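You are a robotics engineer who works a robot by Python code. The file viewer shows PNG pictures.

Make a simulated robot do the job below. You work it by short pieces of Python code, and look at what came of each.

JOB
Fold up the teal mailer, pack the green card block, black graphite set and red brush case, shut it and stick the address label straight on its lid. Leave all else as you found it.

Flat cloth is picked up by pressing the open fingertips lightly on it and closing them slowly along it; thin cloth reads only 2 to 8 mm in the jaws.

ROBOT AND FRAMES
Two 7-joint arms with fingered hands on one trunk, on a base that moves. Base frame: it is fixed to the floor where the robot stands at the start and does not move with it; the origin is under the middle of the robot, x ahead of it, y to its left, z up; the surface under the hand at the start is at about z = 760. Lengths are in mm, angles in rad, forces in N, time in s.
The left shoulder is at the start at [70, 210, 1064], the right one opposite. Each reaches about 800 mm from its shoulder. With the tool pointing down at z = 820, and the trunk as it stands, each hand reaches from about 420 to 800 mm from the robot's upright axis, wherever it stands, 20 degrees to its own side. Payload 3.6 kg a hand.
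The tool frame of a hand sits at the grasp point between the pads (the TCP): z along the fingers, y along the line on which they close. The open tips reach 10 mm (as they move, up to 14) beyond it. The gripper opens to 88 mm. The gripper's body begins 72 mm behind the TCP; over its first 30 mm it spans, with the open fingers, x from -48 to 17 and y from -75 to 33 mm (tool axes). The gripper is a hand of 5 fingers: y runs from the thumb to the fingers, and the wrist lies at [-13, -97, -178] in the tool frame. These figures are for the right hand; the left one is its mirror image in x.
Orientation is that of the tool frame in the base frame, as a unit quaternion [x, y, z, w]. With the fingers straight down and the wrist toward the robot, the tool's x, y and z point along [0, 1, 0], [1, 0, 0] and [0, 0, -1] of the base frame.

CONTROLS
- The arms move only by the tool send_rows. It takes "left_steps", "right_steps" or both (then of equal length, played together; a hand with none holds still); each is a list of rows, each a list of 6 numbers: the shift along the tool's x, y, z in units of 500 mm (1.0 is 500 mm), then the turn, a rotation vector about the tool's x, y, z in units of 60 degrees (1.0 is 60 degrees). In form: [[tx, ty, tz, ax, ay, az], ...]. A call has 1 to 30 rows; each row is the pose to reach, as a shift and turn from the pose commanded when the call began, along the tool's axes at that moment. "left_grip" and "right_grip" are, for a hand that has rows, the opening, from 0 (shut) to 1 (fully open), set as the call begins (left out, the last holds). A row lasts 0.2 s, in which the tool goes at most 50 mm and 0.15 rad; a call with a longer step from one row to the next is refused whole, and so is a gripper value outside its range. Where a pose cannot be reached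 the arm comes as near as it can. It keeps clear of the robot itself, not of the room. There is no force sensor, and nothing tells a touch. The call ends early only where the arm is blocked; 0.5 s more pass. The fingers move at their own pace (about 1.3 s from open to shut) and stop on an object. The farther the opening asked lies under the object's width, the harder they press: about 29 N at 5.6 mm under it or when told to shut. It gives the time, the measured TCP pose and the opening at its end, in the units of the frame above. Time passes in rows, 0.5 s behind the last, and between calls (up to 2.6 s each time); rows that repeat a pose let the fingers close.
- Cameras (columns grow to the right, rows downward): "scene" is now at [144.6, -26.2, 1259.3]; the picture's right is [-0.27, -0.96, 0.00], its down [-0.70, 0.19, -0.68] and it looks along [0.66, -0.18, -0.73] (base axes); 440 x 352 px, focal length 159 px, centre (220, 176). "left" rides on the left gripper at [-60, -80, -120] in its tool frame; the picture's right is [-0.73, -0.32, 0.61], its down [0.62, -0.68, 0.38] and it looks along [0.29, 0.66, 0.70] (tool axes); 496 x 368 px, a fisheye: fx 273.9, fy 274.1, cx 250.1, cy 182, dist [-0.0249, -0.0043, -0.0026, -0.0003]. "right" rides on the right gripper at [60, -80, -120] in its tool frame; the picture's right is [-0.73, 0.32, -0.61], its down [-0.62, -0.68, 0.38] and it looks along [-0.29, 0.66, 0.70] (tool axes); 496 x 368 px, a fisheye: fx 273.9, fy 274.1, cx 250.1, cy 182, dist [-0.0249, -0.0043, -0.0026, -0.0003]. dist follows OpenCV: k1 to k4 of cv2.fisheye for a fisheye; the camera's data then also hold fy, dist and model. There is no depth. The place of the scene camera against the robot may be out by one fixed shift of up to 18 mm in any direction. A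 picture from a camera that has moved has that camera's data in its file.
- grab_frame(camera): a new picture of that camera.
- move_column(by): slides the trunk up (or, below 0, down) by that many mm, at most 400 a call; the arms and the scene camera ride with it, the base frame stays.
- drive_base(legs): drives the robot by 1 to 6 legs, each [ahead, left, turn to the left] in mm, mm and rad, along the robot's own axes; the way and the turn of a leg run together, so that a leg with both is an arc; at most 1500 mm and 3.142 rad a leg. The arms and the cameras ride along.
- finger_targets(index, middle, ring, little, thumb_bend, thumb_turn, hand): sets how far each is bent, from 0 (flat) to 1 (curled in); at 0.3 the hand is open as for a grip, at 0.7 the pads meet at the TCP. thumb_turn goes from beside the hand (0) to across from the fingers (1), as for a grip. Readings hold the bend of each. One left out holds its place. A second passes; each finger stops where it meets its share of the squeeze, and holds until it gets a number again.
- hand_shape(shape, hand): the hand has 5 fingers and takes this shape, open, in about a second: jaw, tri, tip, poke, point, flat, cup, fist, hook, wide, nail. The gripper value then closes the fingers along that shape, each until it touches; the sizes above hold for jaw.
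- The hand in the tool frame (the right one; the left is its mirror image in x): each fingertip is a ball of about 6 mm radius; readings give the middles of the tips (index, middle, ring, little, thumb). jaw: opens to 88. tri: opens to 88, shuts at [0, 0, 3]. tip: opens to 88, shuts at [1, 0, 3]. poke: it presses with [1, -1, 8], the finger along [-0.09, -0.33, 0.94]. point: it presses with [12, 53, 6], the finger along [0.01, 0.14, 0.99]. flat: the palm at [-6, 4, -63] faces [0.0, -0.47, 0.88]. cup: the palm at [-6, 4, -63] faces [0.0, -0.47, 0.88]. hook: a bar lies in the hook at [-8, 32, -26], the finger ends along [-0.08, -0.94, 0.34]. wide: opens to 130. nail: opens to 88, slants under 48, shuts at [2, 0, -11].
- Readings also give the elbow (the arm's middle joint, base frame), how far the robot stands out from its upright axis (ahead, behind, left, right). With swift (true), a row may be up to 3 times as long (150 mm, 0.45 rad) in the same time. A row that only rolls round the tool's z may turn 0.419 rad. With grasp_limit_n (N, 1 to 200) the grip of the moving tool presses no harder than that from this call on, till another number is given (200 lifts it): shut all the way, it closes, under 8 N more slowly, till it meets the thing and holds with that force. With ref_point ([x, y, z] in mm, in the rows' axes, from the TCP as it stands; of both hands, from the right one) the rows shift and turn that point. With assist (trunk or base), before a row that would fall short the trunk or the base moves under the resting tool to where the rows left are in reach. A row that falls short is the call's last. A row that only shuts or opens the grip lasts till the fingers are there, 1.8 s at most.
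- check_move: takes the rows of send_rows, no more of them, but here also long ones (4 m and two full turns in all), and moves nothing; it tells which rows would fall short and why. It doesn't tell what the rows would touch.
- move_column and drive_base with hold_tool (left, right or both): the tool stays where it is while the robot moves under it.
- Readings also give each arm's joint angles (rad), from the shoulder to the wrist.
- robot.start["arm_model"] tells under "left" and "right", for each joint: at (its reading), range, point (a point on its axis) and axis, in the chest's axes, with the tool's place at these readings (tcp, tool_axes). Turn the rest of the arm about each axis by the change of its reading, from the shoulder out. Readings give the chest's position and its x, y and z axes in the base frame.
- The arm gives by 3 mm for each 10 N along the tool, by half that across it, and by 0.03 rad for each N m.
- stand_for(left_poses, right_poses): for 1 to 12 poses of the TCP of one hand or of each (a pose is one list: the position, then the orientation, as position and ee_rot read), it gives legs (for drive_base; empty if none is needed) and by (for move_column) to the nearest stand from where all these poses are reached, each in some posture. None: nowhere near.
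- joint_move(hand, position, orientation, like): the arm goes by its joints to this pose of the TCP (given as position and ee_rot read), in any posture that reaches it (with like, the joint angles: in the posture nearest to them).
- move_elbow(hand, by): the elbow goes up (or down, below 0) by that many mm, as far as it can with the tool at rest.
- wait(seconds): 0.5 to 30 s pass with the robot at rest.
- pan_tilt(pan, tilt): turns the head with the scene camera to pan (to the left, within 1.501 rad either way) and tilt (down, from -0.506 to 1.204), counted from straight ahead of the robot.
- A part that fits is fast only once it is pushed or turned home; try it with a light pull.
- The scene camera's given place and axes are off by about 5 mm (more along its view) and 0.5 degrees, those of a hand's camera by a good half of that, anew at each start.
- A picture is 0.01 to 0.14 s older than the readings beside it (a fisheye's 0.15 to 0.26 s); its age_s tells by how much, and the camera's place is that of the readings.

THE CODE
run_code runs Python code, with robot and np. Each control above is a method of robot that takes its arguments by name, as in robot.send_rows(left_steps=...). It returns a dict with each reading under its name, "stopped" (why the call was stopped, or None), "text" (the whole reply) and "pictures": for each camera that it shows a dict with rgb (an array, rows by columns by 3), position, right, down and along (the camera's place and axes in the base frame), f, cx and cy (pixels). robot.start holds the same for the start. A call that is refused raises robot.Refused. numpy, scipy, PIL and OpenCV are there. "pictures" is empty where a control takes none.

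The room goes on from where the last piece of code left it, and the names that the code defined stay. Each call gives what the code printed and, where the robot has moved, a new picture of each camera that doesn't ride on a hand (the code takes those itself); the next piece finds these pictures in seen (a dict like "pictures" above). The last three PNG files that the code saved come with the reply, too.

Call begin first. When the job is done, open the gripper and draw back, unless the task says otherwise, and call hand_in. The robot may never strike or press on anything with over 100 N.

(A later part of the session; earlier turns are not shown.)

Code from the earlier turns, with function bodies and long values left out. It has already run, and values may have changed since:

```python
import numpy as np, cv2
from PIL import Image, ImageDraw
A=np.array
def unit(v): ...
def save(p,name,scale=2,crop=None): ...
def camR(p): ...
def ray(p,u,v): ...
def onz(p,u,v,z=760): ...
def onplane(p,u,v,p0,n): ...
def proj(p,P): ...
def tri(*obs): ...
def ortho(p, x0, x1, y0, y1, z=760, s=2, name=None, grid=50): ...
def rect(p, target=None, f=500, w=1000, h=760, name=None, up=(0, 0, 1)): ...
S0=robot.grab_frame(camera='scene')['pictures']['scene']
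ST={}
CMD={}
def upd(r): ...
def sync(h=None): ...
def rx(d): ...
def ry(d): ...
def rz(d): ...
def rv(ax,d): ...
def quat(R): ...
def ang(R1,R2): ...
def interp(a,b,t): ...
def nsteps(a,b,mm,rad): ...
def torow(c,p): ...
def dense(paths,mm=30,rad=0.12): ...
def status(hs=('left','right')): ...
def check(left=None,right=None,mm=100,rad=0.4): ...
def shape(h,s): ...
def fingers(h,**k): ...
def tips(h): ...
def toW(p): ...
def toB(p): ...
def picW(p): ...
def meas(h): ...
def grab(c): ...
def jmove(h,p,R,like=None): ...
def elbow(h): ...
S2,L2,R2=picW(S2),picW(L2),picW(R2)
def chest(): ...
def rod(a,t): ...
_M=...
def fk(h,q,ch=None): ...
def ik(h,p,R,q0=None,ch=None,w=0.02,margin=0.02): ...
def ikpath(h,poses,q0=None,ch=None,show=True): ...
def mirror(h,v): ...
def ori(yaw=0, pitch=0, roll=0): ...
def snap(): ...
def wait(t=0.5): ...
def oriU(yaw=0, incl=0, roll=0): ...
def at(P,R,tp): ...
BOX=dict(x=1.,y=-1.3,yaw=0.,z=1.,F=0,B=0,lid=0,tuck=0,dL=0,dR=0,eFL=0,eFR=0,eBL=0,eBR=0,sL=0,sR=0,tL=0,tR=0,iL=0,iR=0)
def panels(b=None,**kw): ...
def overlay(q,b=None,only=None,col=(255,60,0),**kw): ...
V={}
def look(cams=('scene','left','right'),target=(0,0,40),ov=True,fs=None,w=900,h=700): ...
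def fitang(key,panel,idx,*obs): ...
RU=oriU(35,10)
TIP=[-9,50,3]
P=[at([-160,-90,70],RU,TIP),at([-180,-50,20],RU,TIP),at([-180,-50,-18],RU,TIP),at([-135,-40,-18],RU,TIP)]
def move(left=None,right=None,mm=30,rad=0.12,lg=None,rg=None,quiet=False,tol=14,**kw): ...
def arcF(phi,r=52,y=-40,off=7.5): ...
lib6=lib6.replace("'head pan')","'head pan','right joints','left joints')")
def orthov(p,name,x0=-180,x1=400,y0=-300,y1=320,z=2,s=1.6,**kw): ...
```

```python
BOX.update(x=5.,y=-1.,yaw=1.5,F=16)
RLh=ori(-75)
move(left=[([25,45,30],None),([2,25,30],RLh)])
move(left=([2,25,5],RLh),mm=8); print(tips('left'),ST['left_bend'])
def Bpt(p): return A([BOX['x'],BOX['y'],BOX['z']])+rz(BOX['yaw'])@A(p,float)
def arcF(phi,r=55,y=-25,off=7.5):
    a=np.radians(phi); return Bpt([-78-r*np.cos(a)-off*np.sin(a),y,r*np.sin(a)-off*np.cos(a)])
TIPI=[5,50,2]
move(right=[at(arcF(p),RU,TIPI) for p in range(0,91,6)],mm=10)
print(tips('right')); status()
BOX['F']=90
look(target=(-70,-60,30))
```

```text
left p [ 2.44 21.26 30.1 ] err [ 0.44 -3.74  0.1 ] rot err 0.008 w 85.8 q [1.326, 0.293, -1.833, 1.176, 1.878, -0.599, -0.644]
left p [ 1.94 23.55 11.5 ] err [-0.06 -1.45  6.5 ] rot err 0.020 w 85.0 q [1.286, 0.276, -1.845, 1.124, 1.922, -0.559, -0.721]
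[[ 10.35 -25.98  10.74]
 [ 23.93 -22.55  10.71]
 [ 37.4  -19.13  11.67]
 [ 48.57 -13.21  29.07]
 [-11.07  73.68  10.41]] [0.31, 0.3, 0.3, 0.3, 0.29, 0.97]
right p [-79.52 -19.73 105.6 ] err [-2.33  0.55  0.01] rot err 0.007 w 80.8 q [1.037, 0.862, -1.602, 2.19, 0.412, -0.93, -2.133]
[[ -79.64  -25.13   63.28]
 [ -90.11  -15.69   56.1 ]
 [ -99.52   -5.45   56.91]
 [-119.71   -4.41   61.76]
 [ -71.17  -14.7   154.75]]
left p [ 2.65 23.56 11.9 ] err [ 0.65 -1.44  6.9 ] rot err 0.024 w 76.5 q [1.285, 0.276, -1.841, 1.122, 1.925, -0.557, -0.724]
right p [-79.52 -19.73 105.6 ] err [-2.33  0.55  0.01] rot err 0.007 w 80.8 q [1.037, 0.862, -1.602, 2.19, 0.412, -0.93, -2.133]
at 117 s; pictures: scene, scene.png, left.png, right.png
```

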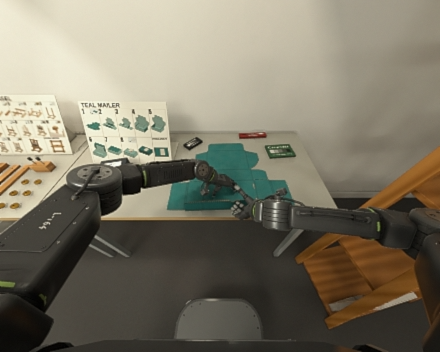

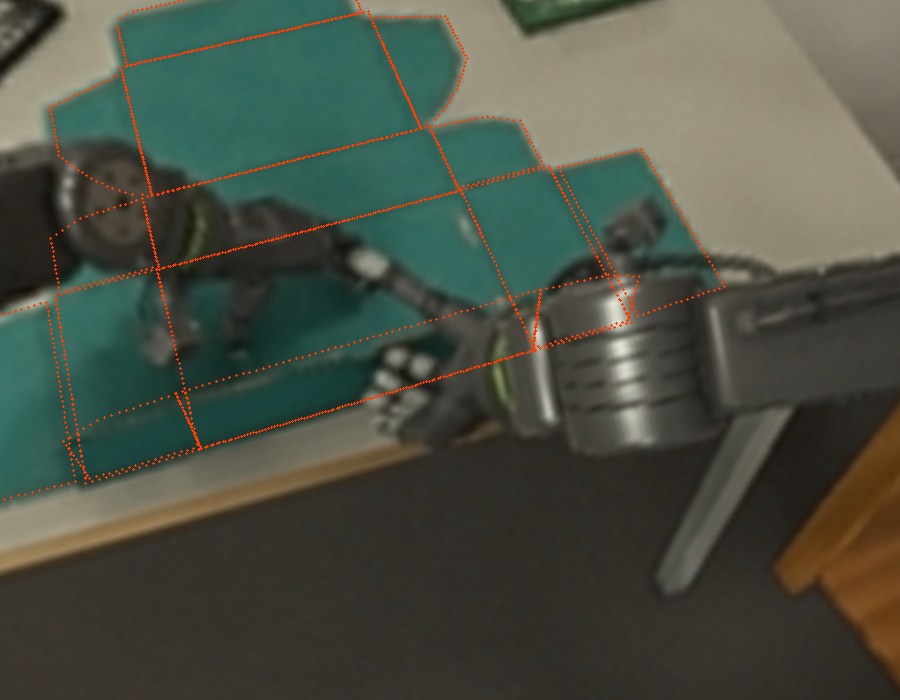

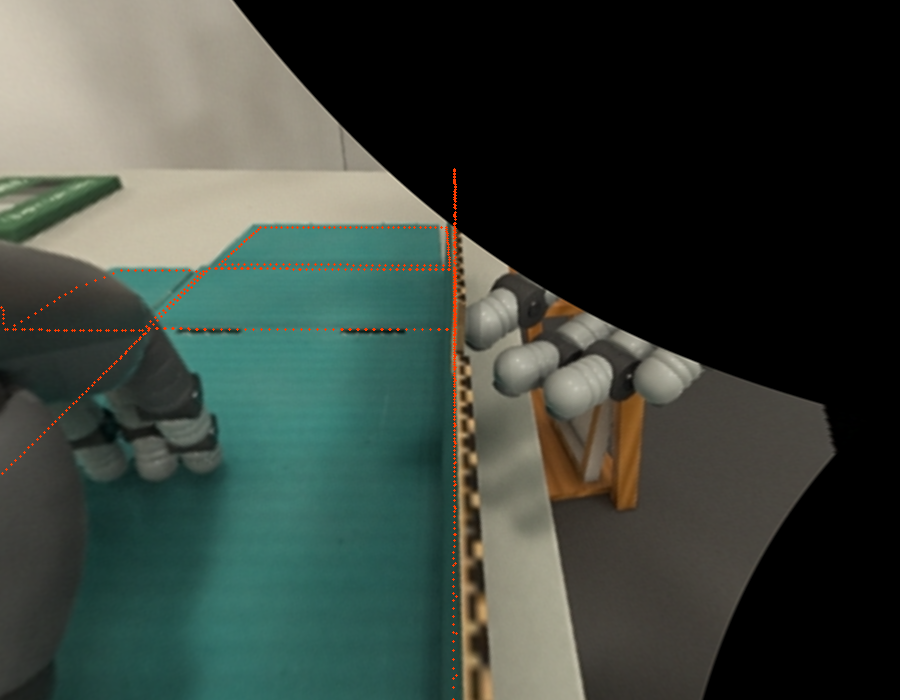

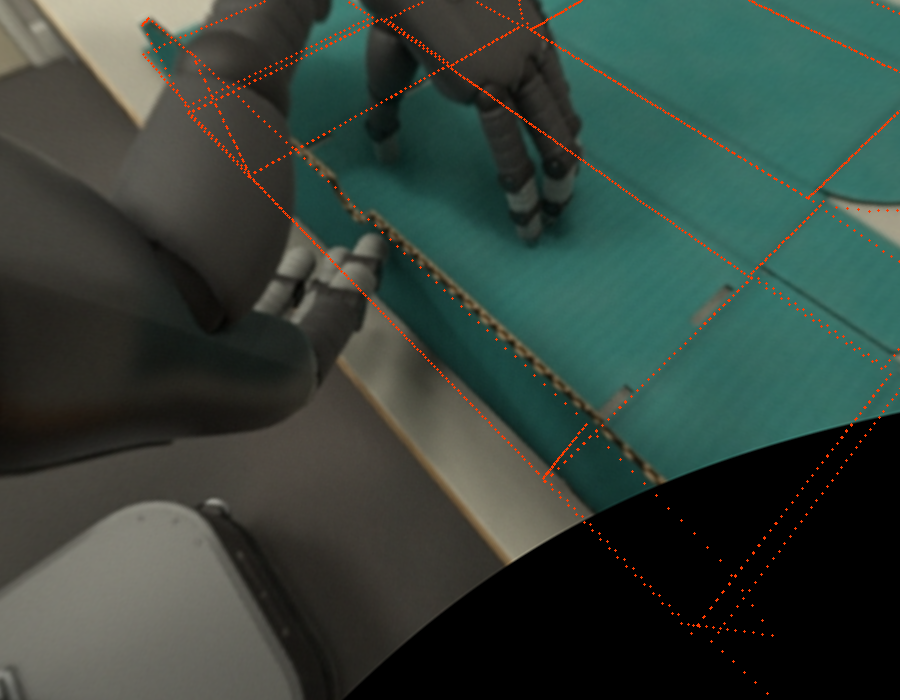

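```python
BOX['z']=3.
move(right=[at(arcF(p,r=46),RU,TIPI) for p in range(95,121,5)],mm=8)
print(tips('right')); 
BOX['F']=120
look(('left',),target=(-50,-60,30)); Image.open('left.png').save('a.png'); Va=V['left']
move(right=[at(arcF(p,r=50),RU,TIPI) for p in (110,95,80,60)],mm=10)
BOX['F']=90
look(('left','right'),target=(-50,-60,30))
```

```text
right p [-54.39 -18.95  96.5 ] err [-1.21  0.7   0.33] rot err 0.009 w 80.7 q [1.054, 0.826, -1.606, 2.087, 0.456, -0.871, -2.171]
[[-54.04 -25.07  55.7 ]
 [-65.08 -15.06  47.  ]
 [-74.52  -4.84  47.81]
 [-94.7   -3.85  52.69]
 [-45.98 -13.79 145.63]]
right p [-100.24  -21.5    93.  ] err [ 0.94 -0.59  0.86] rot err 0.004 w 81.0 q [0.977, 0.88, -1.618, 2.238, 0.312, -0.951, -2.089]
at 126 s; pictures: scene, a.png, left.png, right.png
```

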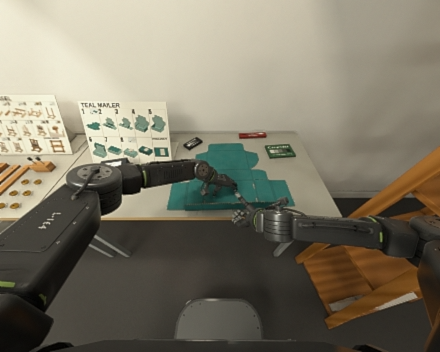

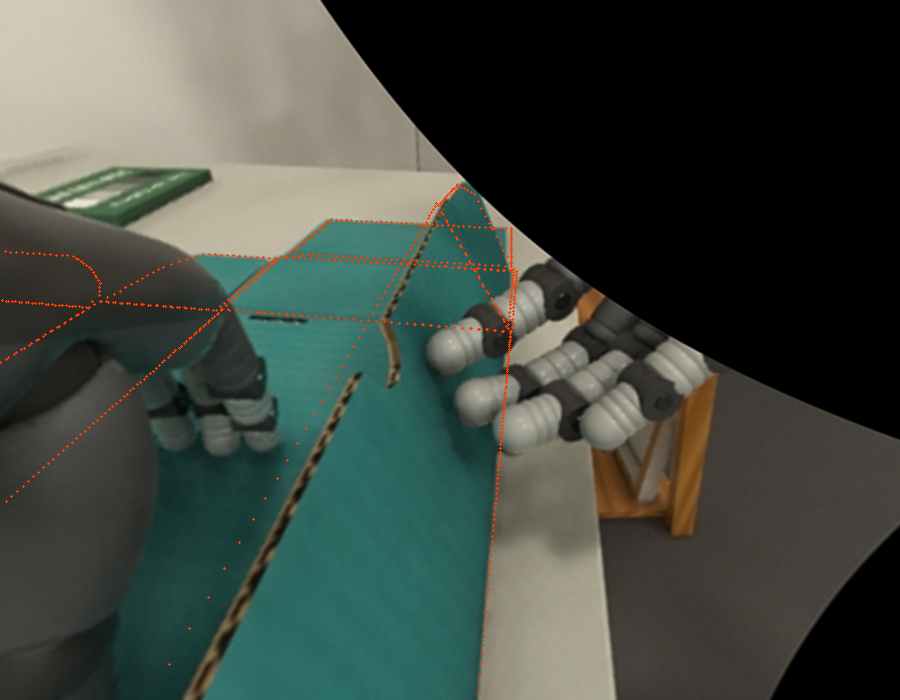

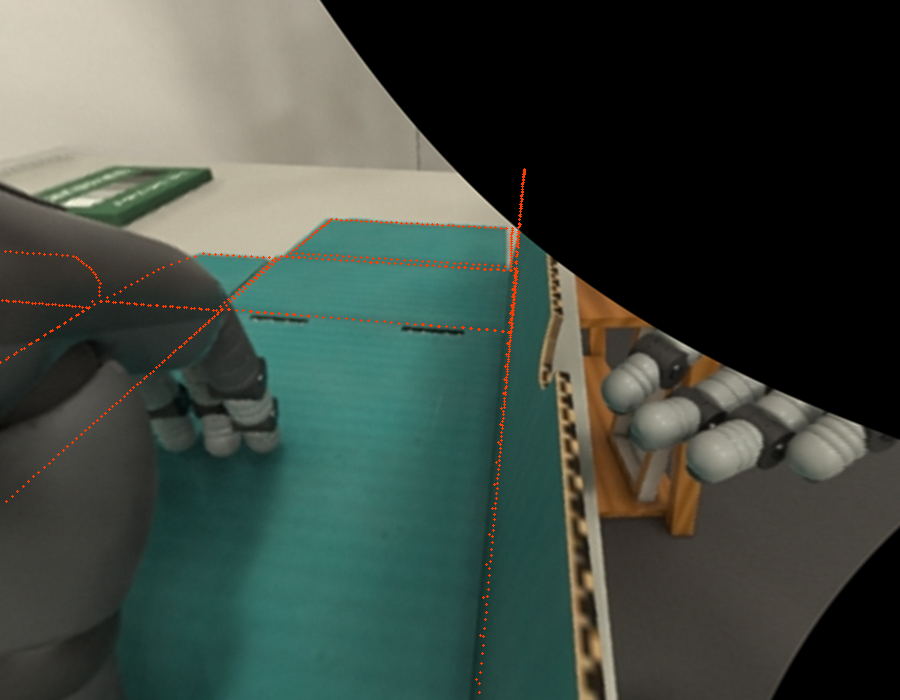

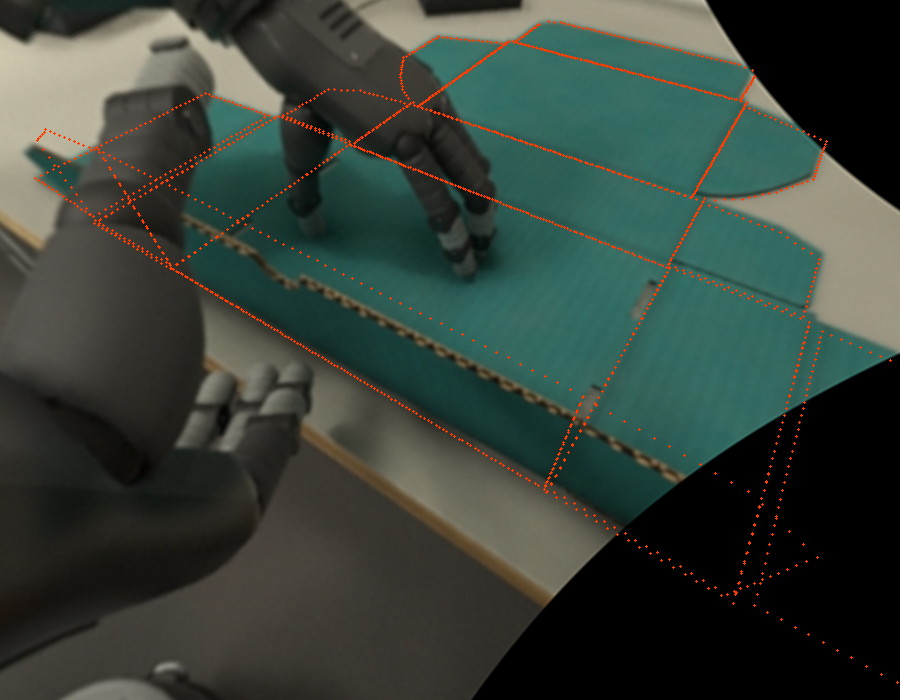

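```python
lib7=r'''
def Bpt(p): return A([BOX['x'],BOX['y'],BOX['z']])+rz(BOX['yaw'])@A(p,float)
def edgeang(q,u,v,key,r,panel=None,lo=-30,hi=200):
    # angles of hinge key at which the line at distance r from the hinge passes through pixel (u,v)
    d=ray(q,u,v); o=q['position']; res=[]; prev=None
    for a in np.arange(lo,hi,0.5):
        F=panels(**{key:a})[1][panel or key]; X=F[0]+r*F[1]; n=unit(np.cross(d,F[2])); e=(X-o)@n
        if prev is not None and e*prev<=0:
            t=np.linalg.lstsq(np.stack([d,-F[2]],1),X-o,rcond=None)[0]; res.append((float(a),round(float(t[1]))))
        prev=e
    return res
'''
open('/workdir/runs/start0/lib7.py','w').write(lib7); exec(lib7)
print(edgeang(Va,290,510,'F',73),edgeang(V['left'],575,500,'F',73),edgeang(V['right'],450,350,'F',73))
move(right=[at(arcF(p,r=46),RU,TIPI) for p in range(80,136,5)],mm=10)
print(tips('right'))
BOX['F']=130
look(('left',),target=(-50,-60,30)); Image.open('left.png').save('a.png'); Va=V['left']
move(right=[at(arcF(p,r=50),RU,TIPI) for p in (120,110,95,80,60)],mm=10)
BOX['F']=90
look(('left','right'),target=(-50,-60,30))
```

```text
[(114.5, 47), (192.0, -11)] [(81.5, 44)] [(84.5, -76)]
right p [-45.  -18.9  92.1] err [-2.53  0.48  1.68] rot err 0.012 w 82.3 q [1.063, 0.808, -1.611, 2.04, 0.475, -0.845, -2.187]
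[[-48.16 -27.36  42.99]
 [-55.89 -14.94  42.65]
 [-65.31  -4.7   43.51]
 [-85.46  -3.67  48.48]
 [-36.37 -13.79 141.2 ]]
right p [-101.49  -20.32   92.8 ] err [-0.32  0.59  0.66] rot err 0.004 w 83.1 q [0.974, 0.878, -1.621, 2.234, 0.307, -0.949, -2.086]
at 137 s; pictures: scene, a.png, left.png, right.png
```

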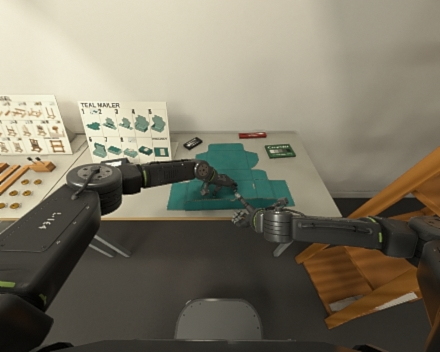

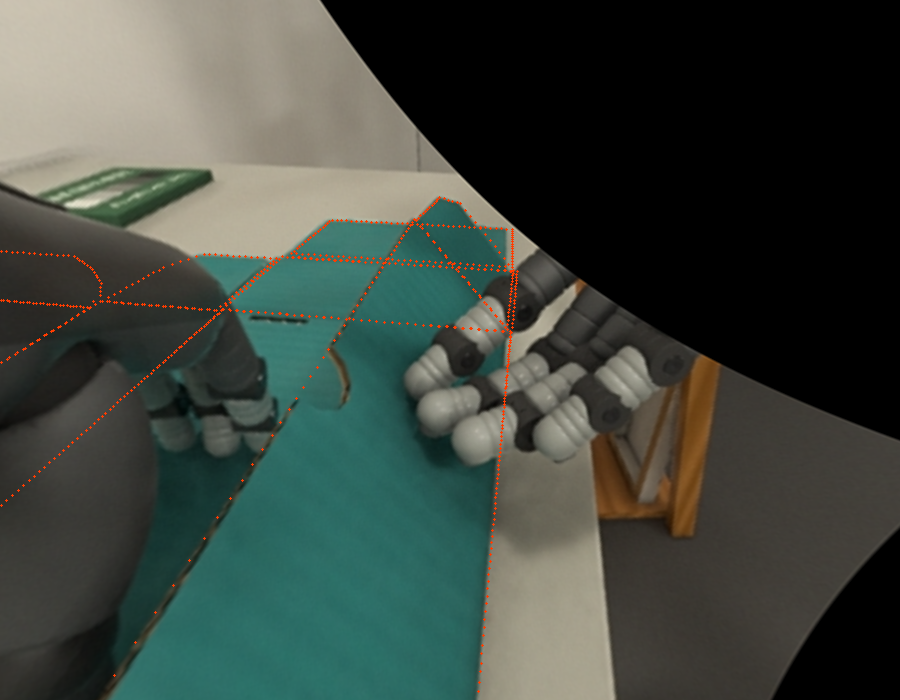

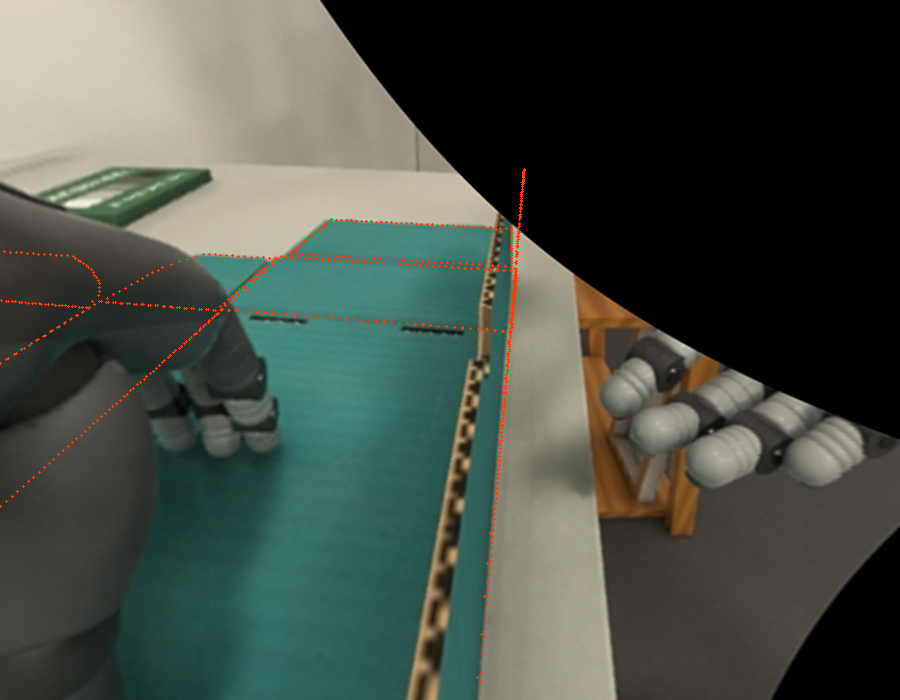

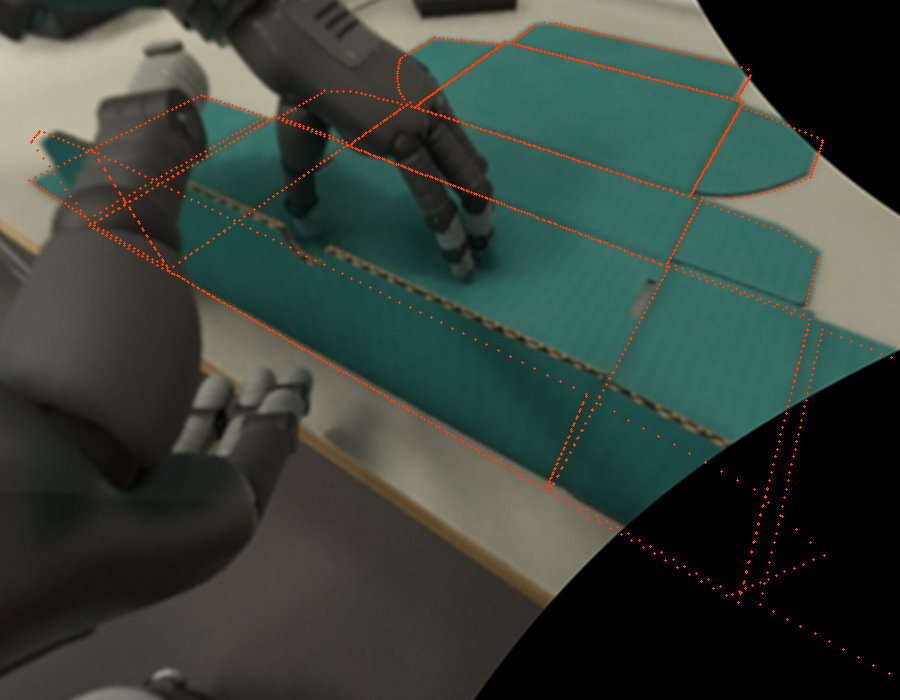

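```python
print(edgeang(V['left'],452,520,'F',73))
BOX['F']=95
S0w=picW(S0)
print('post foot',onz(S2,897/3,790/3,-760),onz(S2,985/3,985/3,-760))
# the post's left edge high up: plane from each view
for q,(u,v) in ((S2,(1300/3,455/3)),(S2,(1100/3,612/3))):
    for z in (-100,0,100,200,300): print(z,onz(q,u,v,z),end='; ')
    print()
def frameR(dt,pt,d,p):
    dt=unit(dt); pt=unit(A(pt)-dt*(A(pt)@dt)); d=unit(d); p=unit(A(p,float)-d*(A(p,float)@d))
    return np.stack([d,p,np.cross(d,p)],1)@np.stack([dt,pt,np.cross(dt,pt)],1).T
HAX=A([0,0.605,0.796]); HPN=A([0,-0.796,0.605])
def hand(d,p): return frameR(HAX,HPN,d,p)
def dirv(yaw,incl): 
    y,i=np.radians(yaw),np.radians(incl); return A([np.cos(y)*np.cos(i),np.sin(y)*np.cos(i),-np.sin(i)])
def arcB(phi,r=100,y=-95,off=7.5):
    a=np.radians(phi); return Bpt([78+r*np.cos(a)+off*np.sin(a),y,r*np.sin(a)-off*np.cos(a)])
def nB(phi): a=np.radians(phi); return A([-np.sin(a),0,np.cos(a)])
FT=[-9,89,-16.5]
c0,Rc=chest()
for dx,dz in((120,0),(180,0),(180,-80),(240,-40)):
    print(dx,dz); ch=(c0+A([dx,0,dz]),Rc)
    P=[at([205,-175,9],hand(dirv(58,13),[0,0,1]),FT), at(arcB(20,115),hand(dirv(65,0),nB(20)),FT), at(arcB(55),hand(dirv(80,3),nB(55)),FT),at(arcB(90),hand(dirv(92,25),nB(90)),FT),at(arcB(130),hand(dirv(85,35),nB(130)),FT)]
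    ikpath('right',P,ch=ch)
    ikpath('left',[at([-15,70,10],ori(-90,25),[9,50,3])],ch=ch)
```

```text
[(94.5, 50)]
post foot [-116.13 -556.68 -760.  ] [-475.64 -619.11 -760.  ]
-100 [  407.72 -1381.81  -100.  ]; 0 [  290.15 -1176.25     0.  ]; 100 [ 172.57 -970.68  100.  ]; 200 [  54.99 -765.11  200.  ]; 300 [ -62.58 -559.54  300.  ]; 
-100 [   7.1 -690.6 -100. ]; 0 [ -52.88 -584.41    0.  ]; 100 [-112.86 -478.21  100.  ]; 200 [-172.85 -372.01  200.  ]; 300 [-232.83 -265.81  300.  ]; 
120 0
[ 201. -198.   97.] e 0.0 a 0.00 q [ 0.97  0.74 -1.51  0.79  0.06  0.94 -2.1 ] elb [-164. -347.  268.] wr [  84. -363.  112.]
[ 164. -121.  115.] e 0.0 a 0.00 q [ 0.75  0.63 -1.09  0.87 -0.16  1.03 -2.43] elb [-180. -322.  221.] wr [  77. -301.   82.]
[  82. -119.  136.] e 0.0 a 0.00 q [ 0.6   0.71 -0.78  1.08 -0.59  1.23 -2.8 ] elb [-211. -345.  213.] wr [  65. -320.  119.]
[  13. -129.  129.] e 1.8 a 0.02 q [ 0.47  0.76 -0.48  1.45 -1.17  1.39 -2.98] elb [-241. -364.  211.] wr [  48. -313.  205.]
[ -48. -146.   74.] e 26.8 a 0.28 q [ 0.39  1.13 -0.75  2.03 -1.57  0.88 -2.98] elb [-293. -431.  276.] wr [ -60. -258.  236.]
[-24. 117.  -8.] e 0.0 a 0.00 q [ 0.76  0.81 -1.4   1.59  2.27 -0.65 -1.6 ] elb [-202.  461.  239.] wr [-11. 280. 112.]
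180 0
[ 201. -198.   97.] e 0.0 a 0.00 q [ 0.85  0.96 -1.43  1.19  0.07  0.77 -2.17] elb [-157. -397.  276.] wr [  84. -363.  112.]
[ 164. -121.  115.] e 0.0 a 0.00 q [ 0.51  0.79 -0.92  1.23 -0.23  0.88 -2.42] elb [-179. -362.  210.] wr [  77. -301.   82.]
[  82. -119.  136.] e 0.0 a 0.00 q [ 0.32  0.78 -0.55  1.4  -0.69  1.15 -2.73] elb [-214. -367.  196.] wr [  65. -320.  119.]
[  13. -129.  129.] e 0.0 a 0.00 q [ 0.26  0.9  -0.42  1.7  -1.11  1.29 -2.98] elb [-231. -394.  218.] wr [  50. -315.  202.]
[ -48. -146.   74.] e 24.8 a 0.25 q [ 0.53  1.35 -1.09  2.22 -1.57  0.61 -2.98] elb [-250. -455.  331.] wr [ -58. -258.  231.]
[-24. 117.  -8.] e 0.0 a 0.00 q [ 0.72  0.92 -1.48  1.81  2.23 -0.5  -1.58] elb [-167.  486.  249.] wr [-11. 280. 112.]
180 -80
[ 201. -198.   97.] e 0.0 a 0.00 q [ 1.03  1.12 -1.51  1.43  0.04  0.66 -2.02] elb [-170. -425.  244.] wr [  84. -363.  112.]
[ 164. -121.  115.] e 0.0 a 0.00 q [ 0.63  0.97 -1.01  1.51 -0.14  0.73 -2.33] elb [-182. -400.  177.] wr [  77. -301.   82.]
[  82. -119.  136.] e 0.0 a 0.00 q [ 0.37  0.93 -0.55  1.62 -0.62  1.04 -2.57] elb [-215. -399.  152.] wr [  65. -320.  119.]
[  13. -129.  129.] e 0.0 a 0.00 q [ 0.44  1.09 -0.55  1.84 -0.93  1.2  -2.87] elb [-220. -427.  196.] wr [  50. -315.  202.]
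[ -48. -146.   74.] e 18.7 a 0.15 q [-0.05  0.88  0.03  2.23 -1.5   1.39 -2.98] elb [-289. -397.  127.] wr [ -37. -282.  221.]
[-24. 117.  -8.] e 0.0 a 0.00 q [ 0.83  1.03 -1.43  2.03  2.06 -0.52 -1.25] elb [-169.  508.  205.] wr [-11. 280. 112.]
240 -40
[ 201. -198.   97.] e 0.0 a 0.00 q [ 0.78  1.21 -1.38  1.58  0.11  0.63 -2.21] elb [-150. -438.  272.] wr [  84. -363.  112.]
[ 164. -121.  115.] e 0.0 a 0.00 q [ 0.3   0.99 -0.79  1.63 -0.21  0.72 -2.41] elb [-173. -406.  192.] wr [  77. -301.   82.]
[  82. -119.  136.] e 0.0 a 0.00 q [ 0.03  0.89 -0.32  1.75 -0.72  1.06 -2.61] elb [-214. -394.  166.] wr [  65. -320.  119.]
[  13. -129.  129.] e 0.0 a 0.00 q [ 0.    1.07 -0.23  2.   -1.03  1.19 -2.91] elb [-220. -427.  211.] wr [  50. -315.  202.]
[ -48. -146.   74.] e 24.5 a 0.21 q [-0.41  1.23 -0.02  2.41 -1.57  0.92 -2.98] elb [-263. -450.  258.] wr [ -39. -263.  229.]
[-24. 117.  -8.] e 0.0 a 0.00 q [ 0.71  1.08 -1.52  2.11  1.99 -0.38 -1.33] elb [-134.  515.  235.] wr [-11. 280. 112.]
at 137 s; pictures: none, as the robot has not moved
```

```python
def margins(h,q): 
    r=_M[h]['rng']; return float(np.min(np.minimum(q-r[:,0],r[:,1]-q)))
def search(h,P,ch=None,n=12,seed=0,top=3):
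    rng=np.random.default_rng(seed); res=[]
    for k in range(n):
        q=A([rng.uniform(0,2),rng.uniform(0.2,1.3),rng.uniform(-2.2,0),rng.uniform(0.8,2.2),rng.uniform(-2.8,2.8),rng.uniform(-1.3,1.3),rng.uniform(-2.9,2.9)])
        qs=[];E=0
        for i,(p,R) in enumerate(P):
            qn,e,a,pts=ik(h,A(p,float),R,q,ch,w=0.005 if i==0 else 0.02)
            E=max(E,e+100*a)
            if i and np.abs(qn-q).max()>1.3: E+=50
            q=qn; qs.append(q)
            if E>3: break
        if E<=3: res.append((min(margins(h,q) for q in qs),qs))
    res.sort(key=lambda r:-r[0]); out=[]
    for m,qs in res:
        if all(np.abs(qs[0]-o[1][0]).max()>0.6 for o in out): out.append((m,qs))
    for m,qs in out[:top]:
        print('margin %.2f'%m)
        for q in qs: pts=fk(h,q,ch)[2]; print('   ',q,'elb',pts[3].round(0),'wr',pts[5].round(0))
    return out
for dx,dz in((150,0),(200,0)):
    print(dx,dz); ch=(c0+A([dx,0,dz]),Rc)
    P=[at([205,-175,9],hand(dirv(60,16),[0,0,1]),FT), at(arcB(20,115),hand(dirv(65,5),nB(20)),FT), at(arcB(55),hand(dirv(78,8),nB(55)),FT),at(arcB(90),hand(dirv(88,30),nB(90)),FT),at(arcB(130),hand(dirv(80,35),nB(130)),FT)]
    search('right',P,ch,n=20)
```

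```text
150 0
margin 0.27
    [ 0.56  0.69 -0.6   1.    2.27 -0.99  1.47] elb [-186. -345.  209.] wr [  93. -362.  124.]
    [ 0.41  0.54 -0.4   1.16  2.2  -1.03  1.13] elb [-206. -309.  168.] wr [  79. -297.  103.]
    [ 0.37  0.72 -0.49  1.37  2.27 -1.14  0.54] elb [-228. -354.  191.] wr [  57. -313.  139.]
    [ 0.52  1.03 -0.77  1.69  2.12 -1.08  0.16] elb [-232. -413.  262.] wr [  35. -303.  220.]
    [ 0.17  1.18 -0.63  1.94  1.98 -0.81 -0.4 ] elb [-293. -438.  278.] wr [ -47. -303.  194.]
200 0
margin 0.31
    [ 0.33  0.78 -0.46  1.28  2.23 -0.92  1.53] elb [-190. -368.  199.] wr [  93. -362.  124.]
    [ 0.21  0.58 -0.3   1.41  2.16 -0.98  1.18] elb [-208. -323.  155.] wr [  79. -297.  103.]
    [ 0.15  0.77 -0.35  1.59  2.23 -1.1   0.58] elb [-227. -367.  183.] wr [  57. -313.  139.]
    [ 0.25  1.1  -0.56  1.89  2.06 -1.04  0.2 ] elb [-226. -427.  261.] wr [  35. -303.  220.]
    [-0.18  1.24 -0.38  2.1   1.96 -0.75 -0.42] elb [-282. -448.  292.] wr [ -47. -303.  194.]
at 137 s; pictures: none, as the robot has not moved
```

```python
move(left=[([2,25,60],RLh),([-10,90,150],ori(-60))],right=[([-110,-60,130],RU),([-60,-150,190],RU)])
r=upd(robot.drive_base(legs=[[150,0,0]])); print(r['stopped'],r['robot x, y, heading']); sync(); status()
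upd(robot.pan_tilt(pan=-0.1,tilt=1.0))
look(target=(60,0,30))
print(chest())
```

```text
left p [ -9.79  88.18 150.1 ] err [ 0.21 -1.82  0.1 ] rot err 0.004 w 84.8 q [1.707, 0.569, -2.0, 1.648, 1.672, -0.562, -0.012]
right p [ -57.88 -150.55  189.2 ] err [ 2.12 -0.55 -0.8 ] rot err 0.007 w 83.1 q [1.286, 1.306, -1.58, 2.253, 0.965, -0.714, -2.595]
None [109.0, -390.1, 0.125]
left p [144.33  88.64 148.7 ] err [0. 0. 0.] rot err 0.000 w 84.8 q [1.705, 0.569, -2.0, 1.646, 1.674, -0.562, -0.014]
right p [  94.51 -151.77  189.7 ] err [0. 0. 0.] rot err 0.000 w 83.1 q [1.286, 1.304, -1.58, 2.255, 0.963, -0.714, -2.594]
(array([-401.38,   47.24,  405.  ]), array([[ 1.,  0.,  0.],
       [-0.,  1., -0.],
       [-0.,  0.,  1.]]))
at 145 s; pictures: scene, scene.png, left.png, right.png
```

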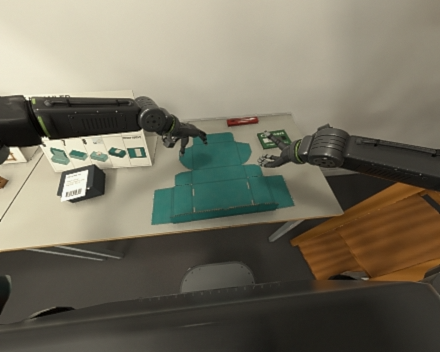

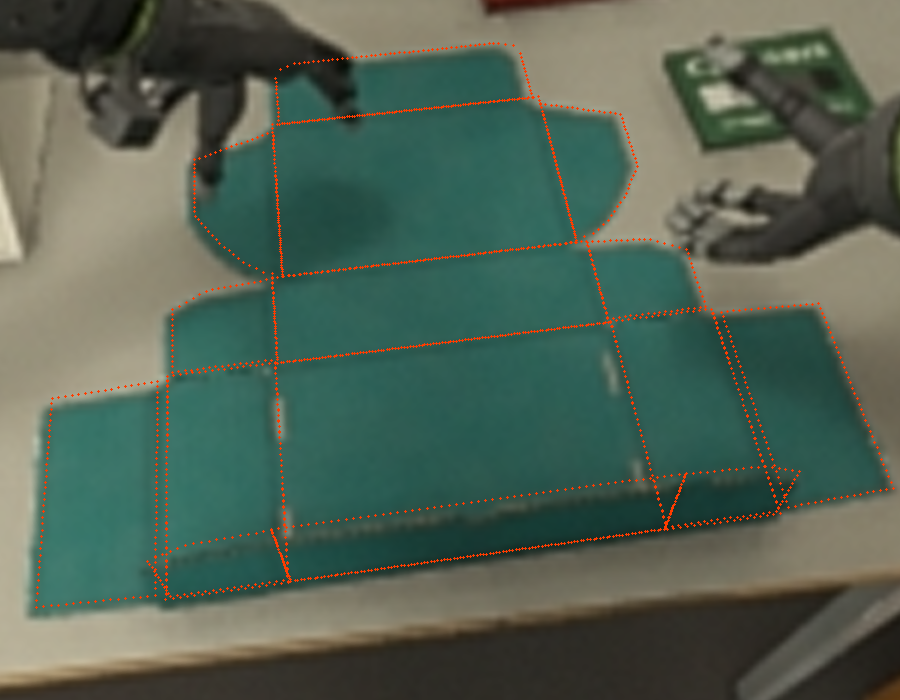

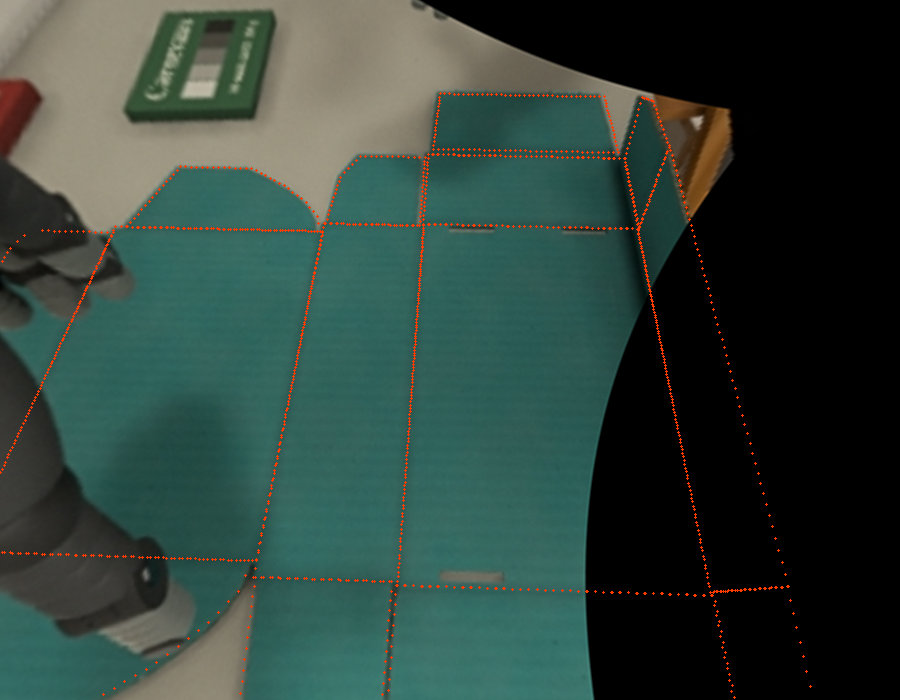

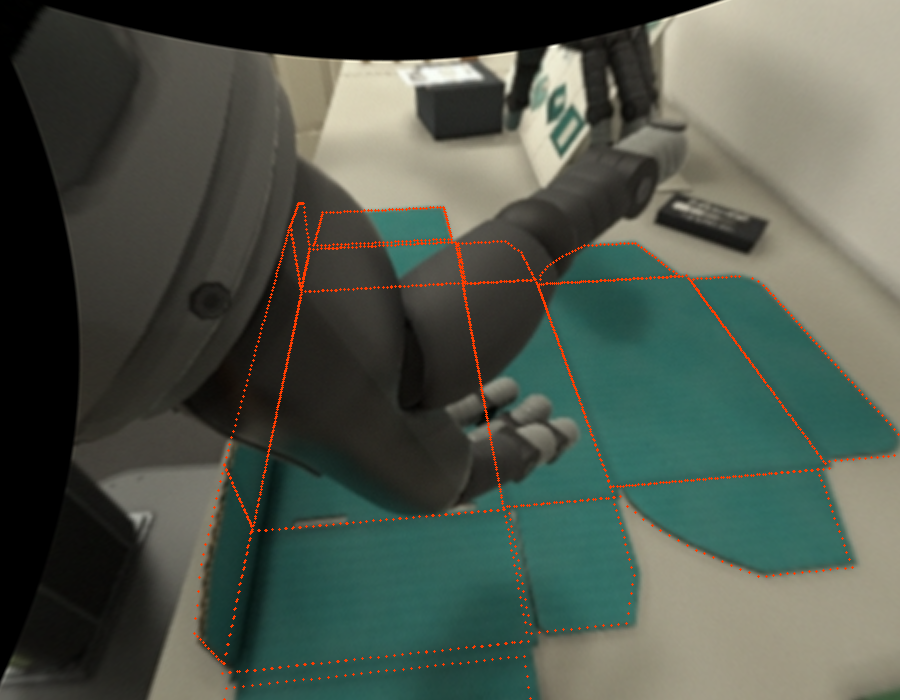

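```python
RLh=ori(-75)
move(left=[([25,10,110],RLh),([25,-10,30],RLh)])
shape('right','flat')
RS=hand(dirv(57,17),[0,0,1])
ch=chest()
q,e,a,pts=ik('right',*at([180,-180,70],RS,FT),q0=[0.56,0.69,-0.6,1.,2.27,-0.99,1.47]); print(q,e,a,pts[3],pts[5])
q2,e,a,pts=ik('right',*at([180,-180,70],RS,FT)); print(q2,e,a,pts[3],pts[5])
check(right=[at([180,-180,70],RS,FT),at([185,-172,9],RS,FT),at([205,-145,9],RS,FT),at([180,-135,70],RS,FT),at([140,-135,100],RS,FT)])
```

```text
left p [ 22.9  -11.34  30.4 ] err [-2.1  -1.34  0.4 ] rot err 0.004 w 84.8 q [1.456, 0.34, -2.077, 1.749, 1.066, -0.438, 0.4]
right flat [0.02, 0.03, 0.04, 0.07, 0.33, 0.1] [[10.1, 77.9, -16.0], [-8.7, 84.8, -12.0], [-26.7, 77.9, -16.1], [-45.1, 60.4, -26.3], [40.5, 43.2, -36.7]]
[ 0.38  0.84 -0.42  1.43  2.1  -0.86  1.79] 0.0019001537011897167 4.879195111614256e-06 [-230.88 -383.53  215.48] [  59.5  -358.8   188.61]
[ 1.21  1.1  -1.77  1.43  0.16  0.61 -2.1 ] 0.0003920515892609857 3.8138715486088136e-06 [-181.98 -423.45  340.68] [  59.56 -358.86  188.56]
every row is in reach
right fingertips at the last pose, as now bent (base frame): [[687.0, -507.0, 871.0], [673.0, -493.0, 866.0], [654.0, -490.0, 871.0], [631.0, -497.0, 884.0], [702.0, -548.0, 897.0]]
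at 148 s; pictures: scene
```

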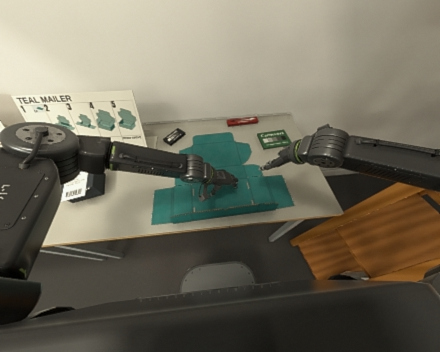

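```python
Pp=at([170,-170,150],RS,FT)
q,e,a,pts=ik('right',*Pp,q0=[0.38,0.84,-0.42,1.43,2.1,-0.86,1.79]); print(q)
jmove('right',*Pp,like=q)
print(ST['right_fingertips'],elbow('right'))
move(left=([25,-10,6],RLh),mm=8)
FT=A(ST['right_fingertips'][1]); 
move(right=[at([183,-176,40],RS,FT),at([183,-176,16],RS,FT)],mm=20); print(tips('right'))
look(target=(190,-160,10),fs={'right':1000,'left':1200,'scene':1500})
```

```text
[ 0.4   0.95 -0.36  1.66  2.02 -0.83  2.07]
right p [ 168.93 -188.26  239.8 ] err [-0.29 -0.53  0.59] rot err 0.003 w 0.1 q [0.417, 0.99, -0.415, 1.672, 2.073, -0.789, 2.053]
[[10.6, 81.8, -21.8], [-8.7, 88.6, -15.2], [-28.6, 81.5, -19.8], [-46.0, 62.4, -27.9], [34.3, 47.2, -40.2]] [-237.6  -412.54  253.  ]
left p [ 24.87 -10.89  11.  ] err [-0.13 -0.89  5.  ] rot err 0.019 w 84.5 q [1.401, 0.337, -2.075, 1.702, 1.023, -0.408, 0.393]
right p [ 180.5  -193.75  103.9 ] err [-0.87  0.73 -0.49] rot err 0.003 w 0.1 q [0.358, 0.731, -0.405, 1.279, 2.101, -0.901, 1.635]
[[ 193.84 -193.03   19.64]
 [ 182.28 -175.38   15.49]
 [ 161.88 -170.25   20.51]
 [ 139.52 -172.72   35.59]
 [ 197.82 -230.41   45.79]]
at 158 s; pictures: scene, scene.png, left.png, right.png
```

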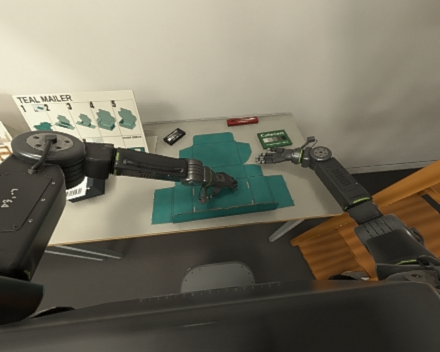

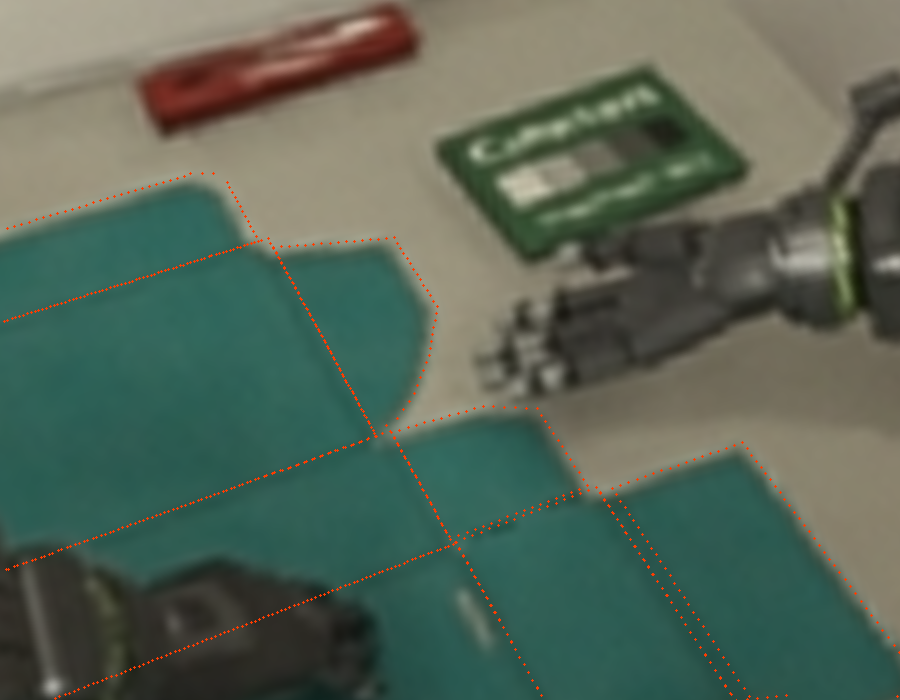

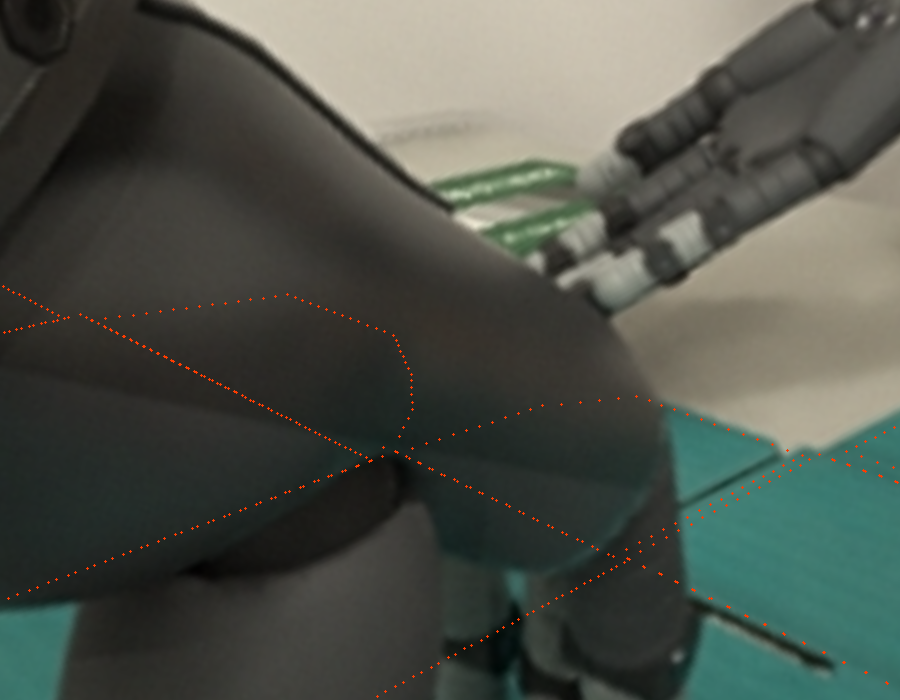

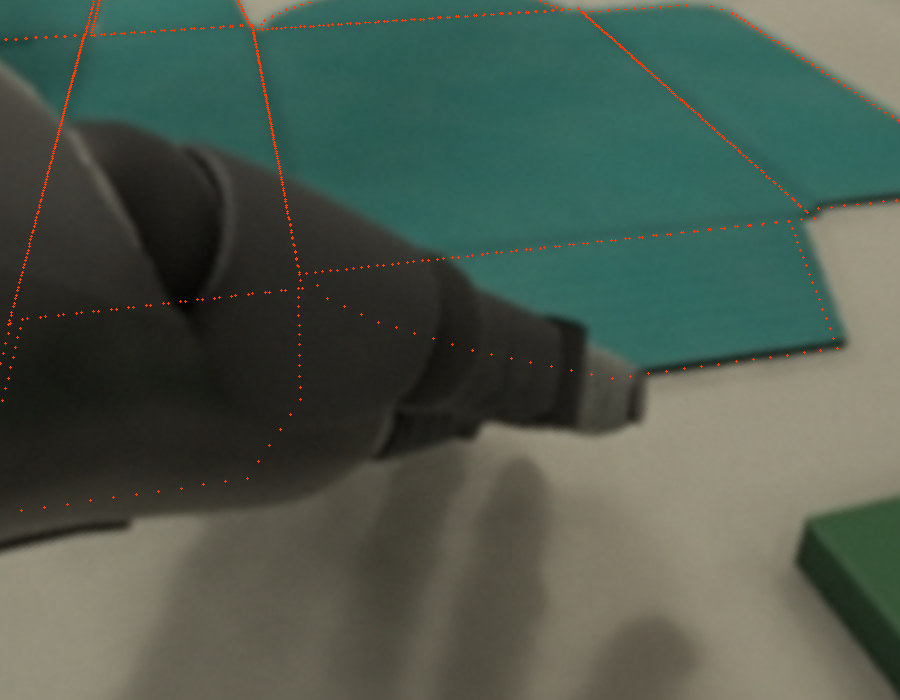

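```python
fingers('right',thumb_turn=1.0,thumb_bend=0.3); wait(0.6)
for z in (12,9,7):
    move(right=at([183,-176,z],RS,FT),mm=5,quiet=True); print(z,tips('right')[:3].ravel(),ST['right_fingertips'][1])
d=dirv(57,0)
for s in (15,24,30):
    move(right=at(A([183,-176,7])+d*s,RS,FT),mm=4,quiet=True); print(s,tips('right')[:3].ravel(),ST['right_fingertips'][1])
look(('right','left'),target=(195,-155,10),fs={'right':1400,'left':1200,'scene':1500})
```

```text
right [0.0, 0.01, 0.0, 0.01, 0.23, 0.45] [[10.6, 81.8, -21.8], [-8.7, 88.6, -15.2], [-28.6, 81.5, -19.8], [-46.3, 61.7, -28.5], [62.1, -33.8, -16.4]]
12 [ 195.24 -193.11   16.44  183.68 -175.46   12.29  163.28 -170.34   17.31] [-8.7, 88.6, -15.2]
9 [ 194.87 -194.1    13.23  183.36 -176.42    9.09  162.97 -171.24   14.12] [-8.7, 88.6, -15.2]
7 [ 195.78 -193.31   11.03  184.27 -175.63    6.89  163.89 -170.45   11.92] [-8.7, 88.6, -15.2]
15 [ 203.79 -180.27   10.43  192.22 -162.63    6.26  171.82 -157.5    11.29] [-8.7, 88.6, -15.2]
24 [ 207.99 -173.76   11.23  196.42 -156.13    7.06  176.02 -151.     12.09] [-8.7, 88.6, -15.2]
30 [ 210.28 -170.47   11.66  198.73 -152.82    7.48  178.37 -147.62   12.59] [-8.7, 88.6, -15.2]
at 169 s; pictures: scene, right.png, left.png
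```

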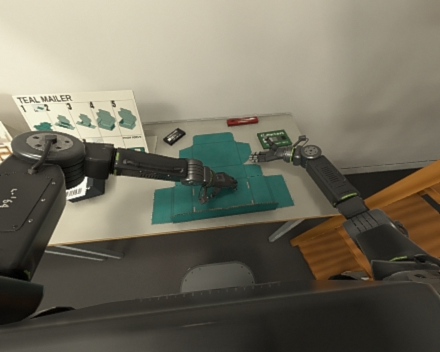

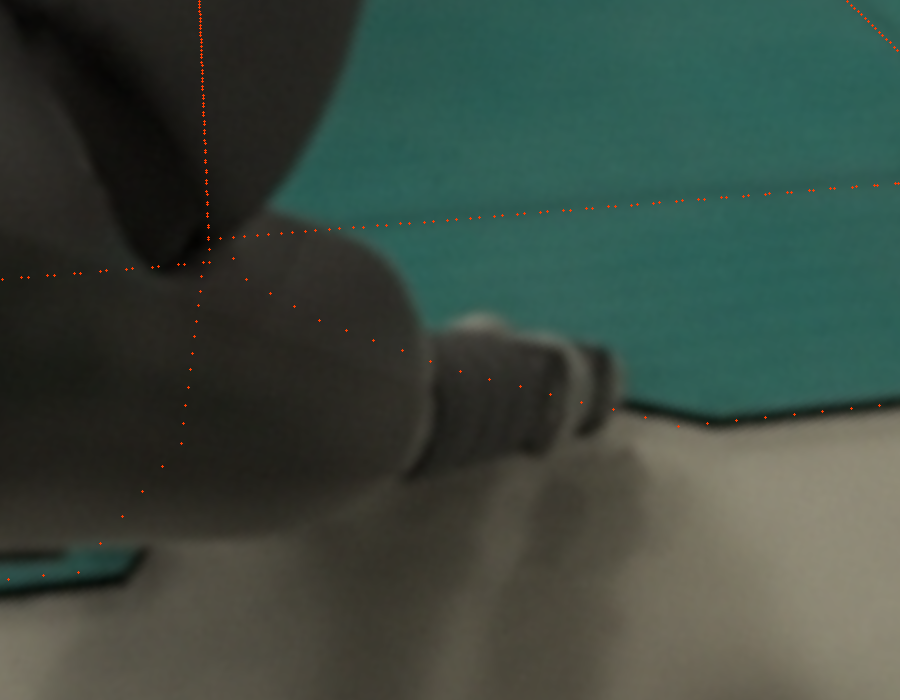

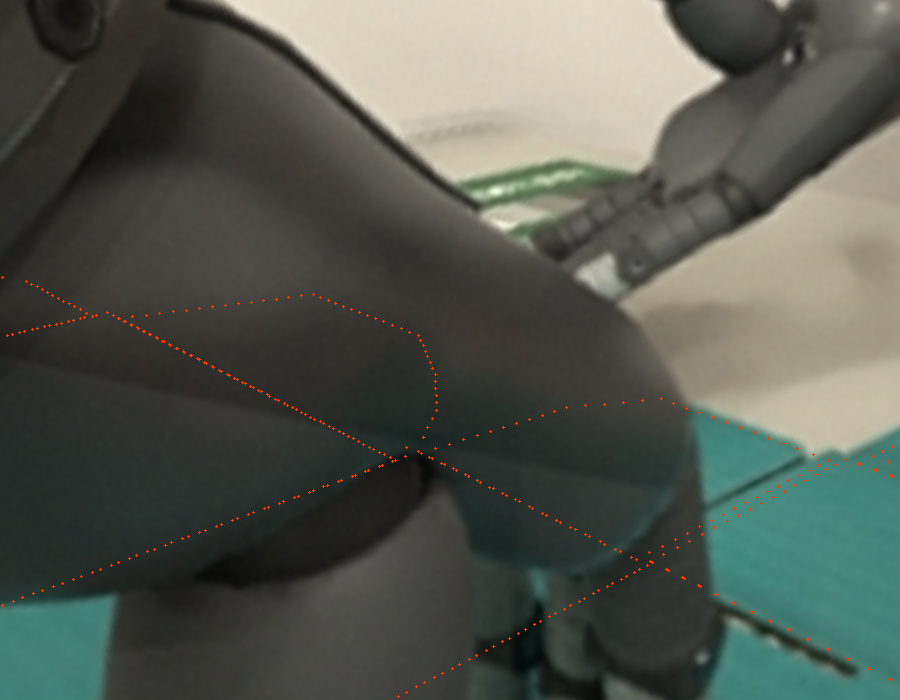

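```python
move(right=at(A([183,-176,19])+d*33,RS,FT),mm=3,quiet=True); print(tips('right')[:3].ravel(),ST['right_fingertips'][1])
look(('right','left'),target=(195,-155,10),fs={'right':1400,'left':1200,'scene':1500})
```

```text
[ 212.94 -165.62   23.84  200.49 -148.62   19.31  180.98 -142.85   24.71] [-9.1, 88.6, -16.3]
at 173 s; pictures: scene, right.png, left.png
```

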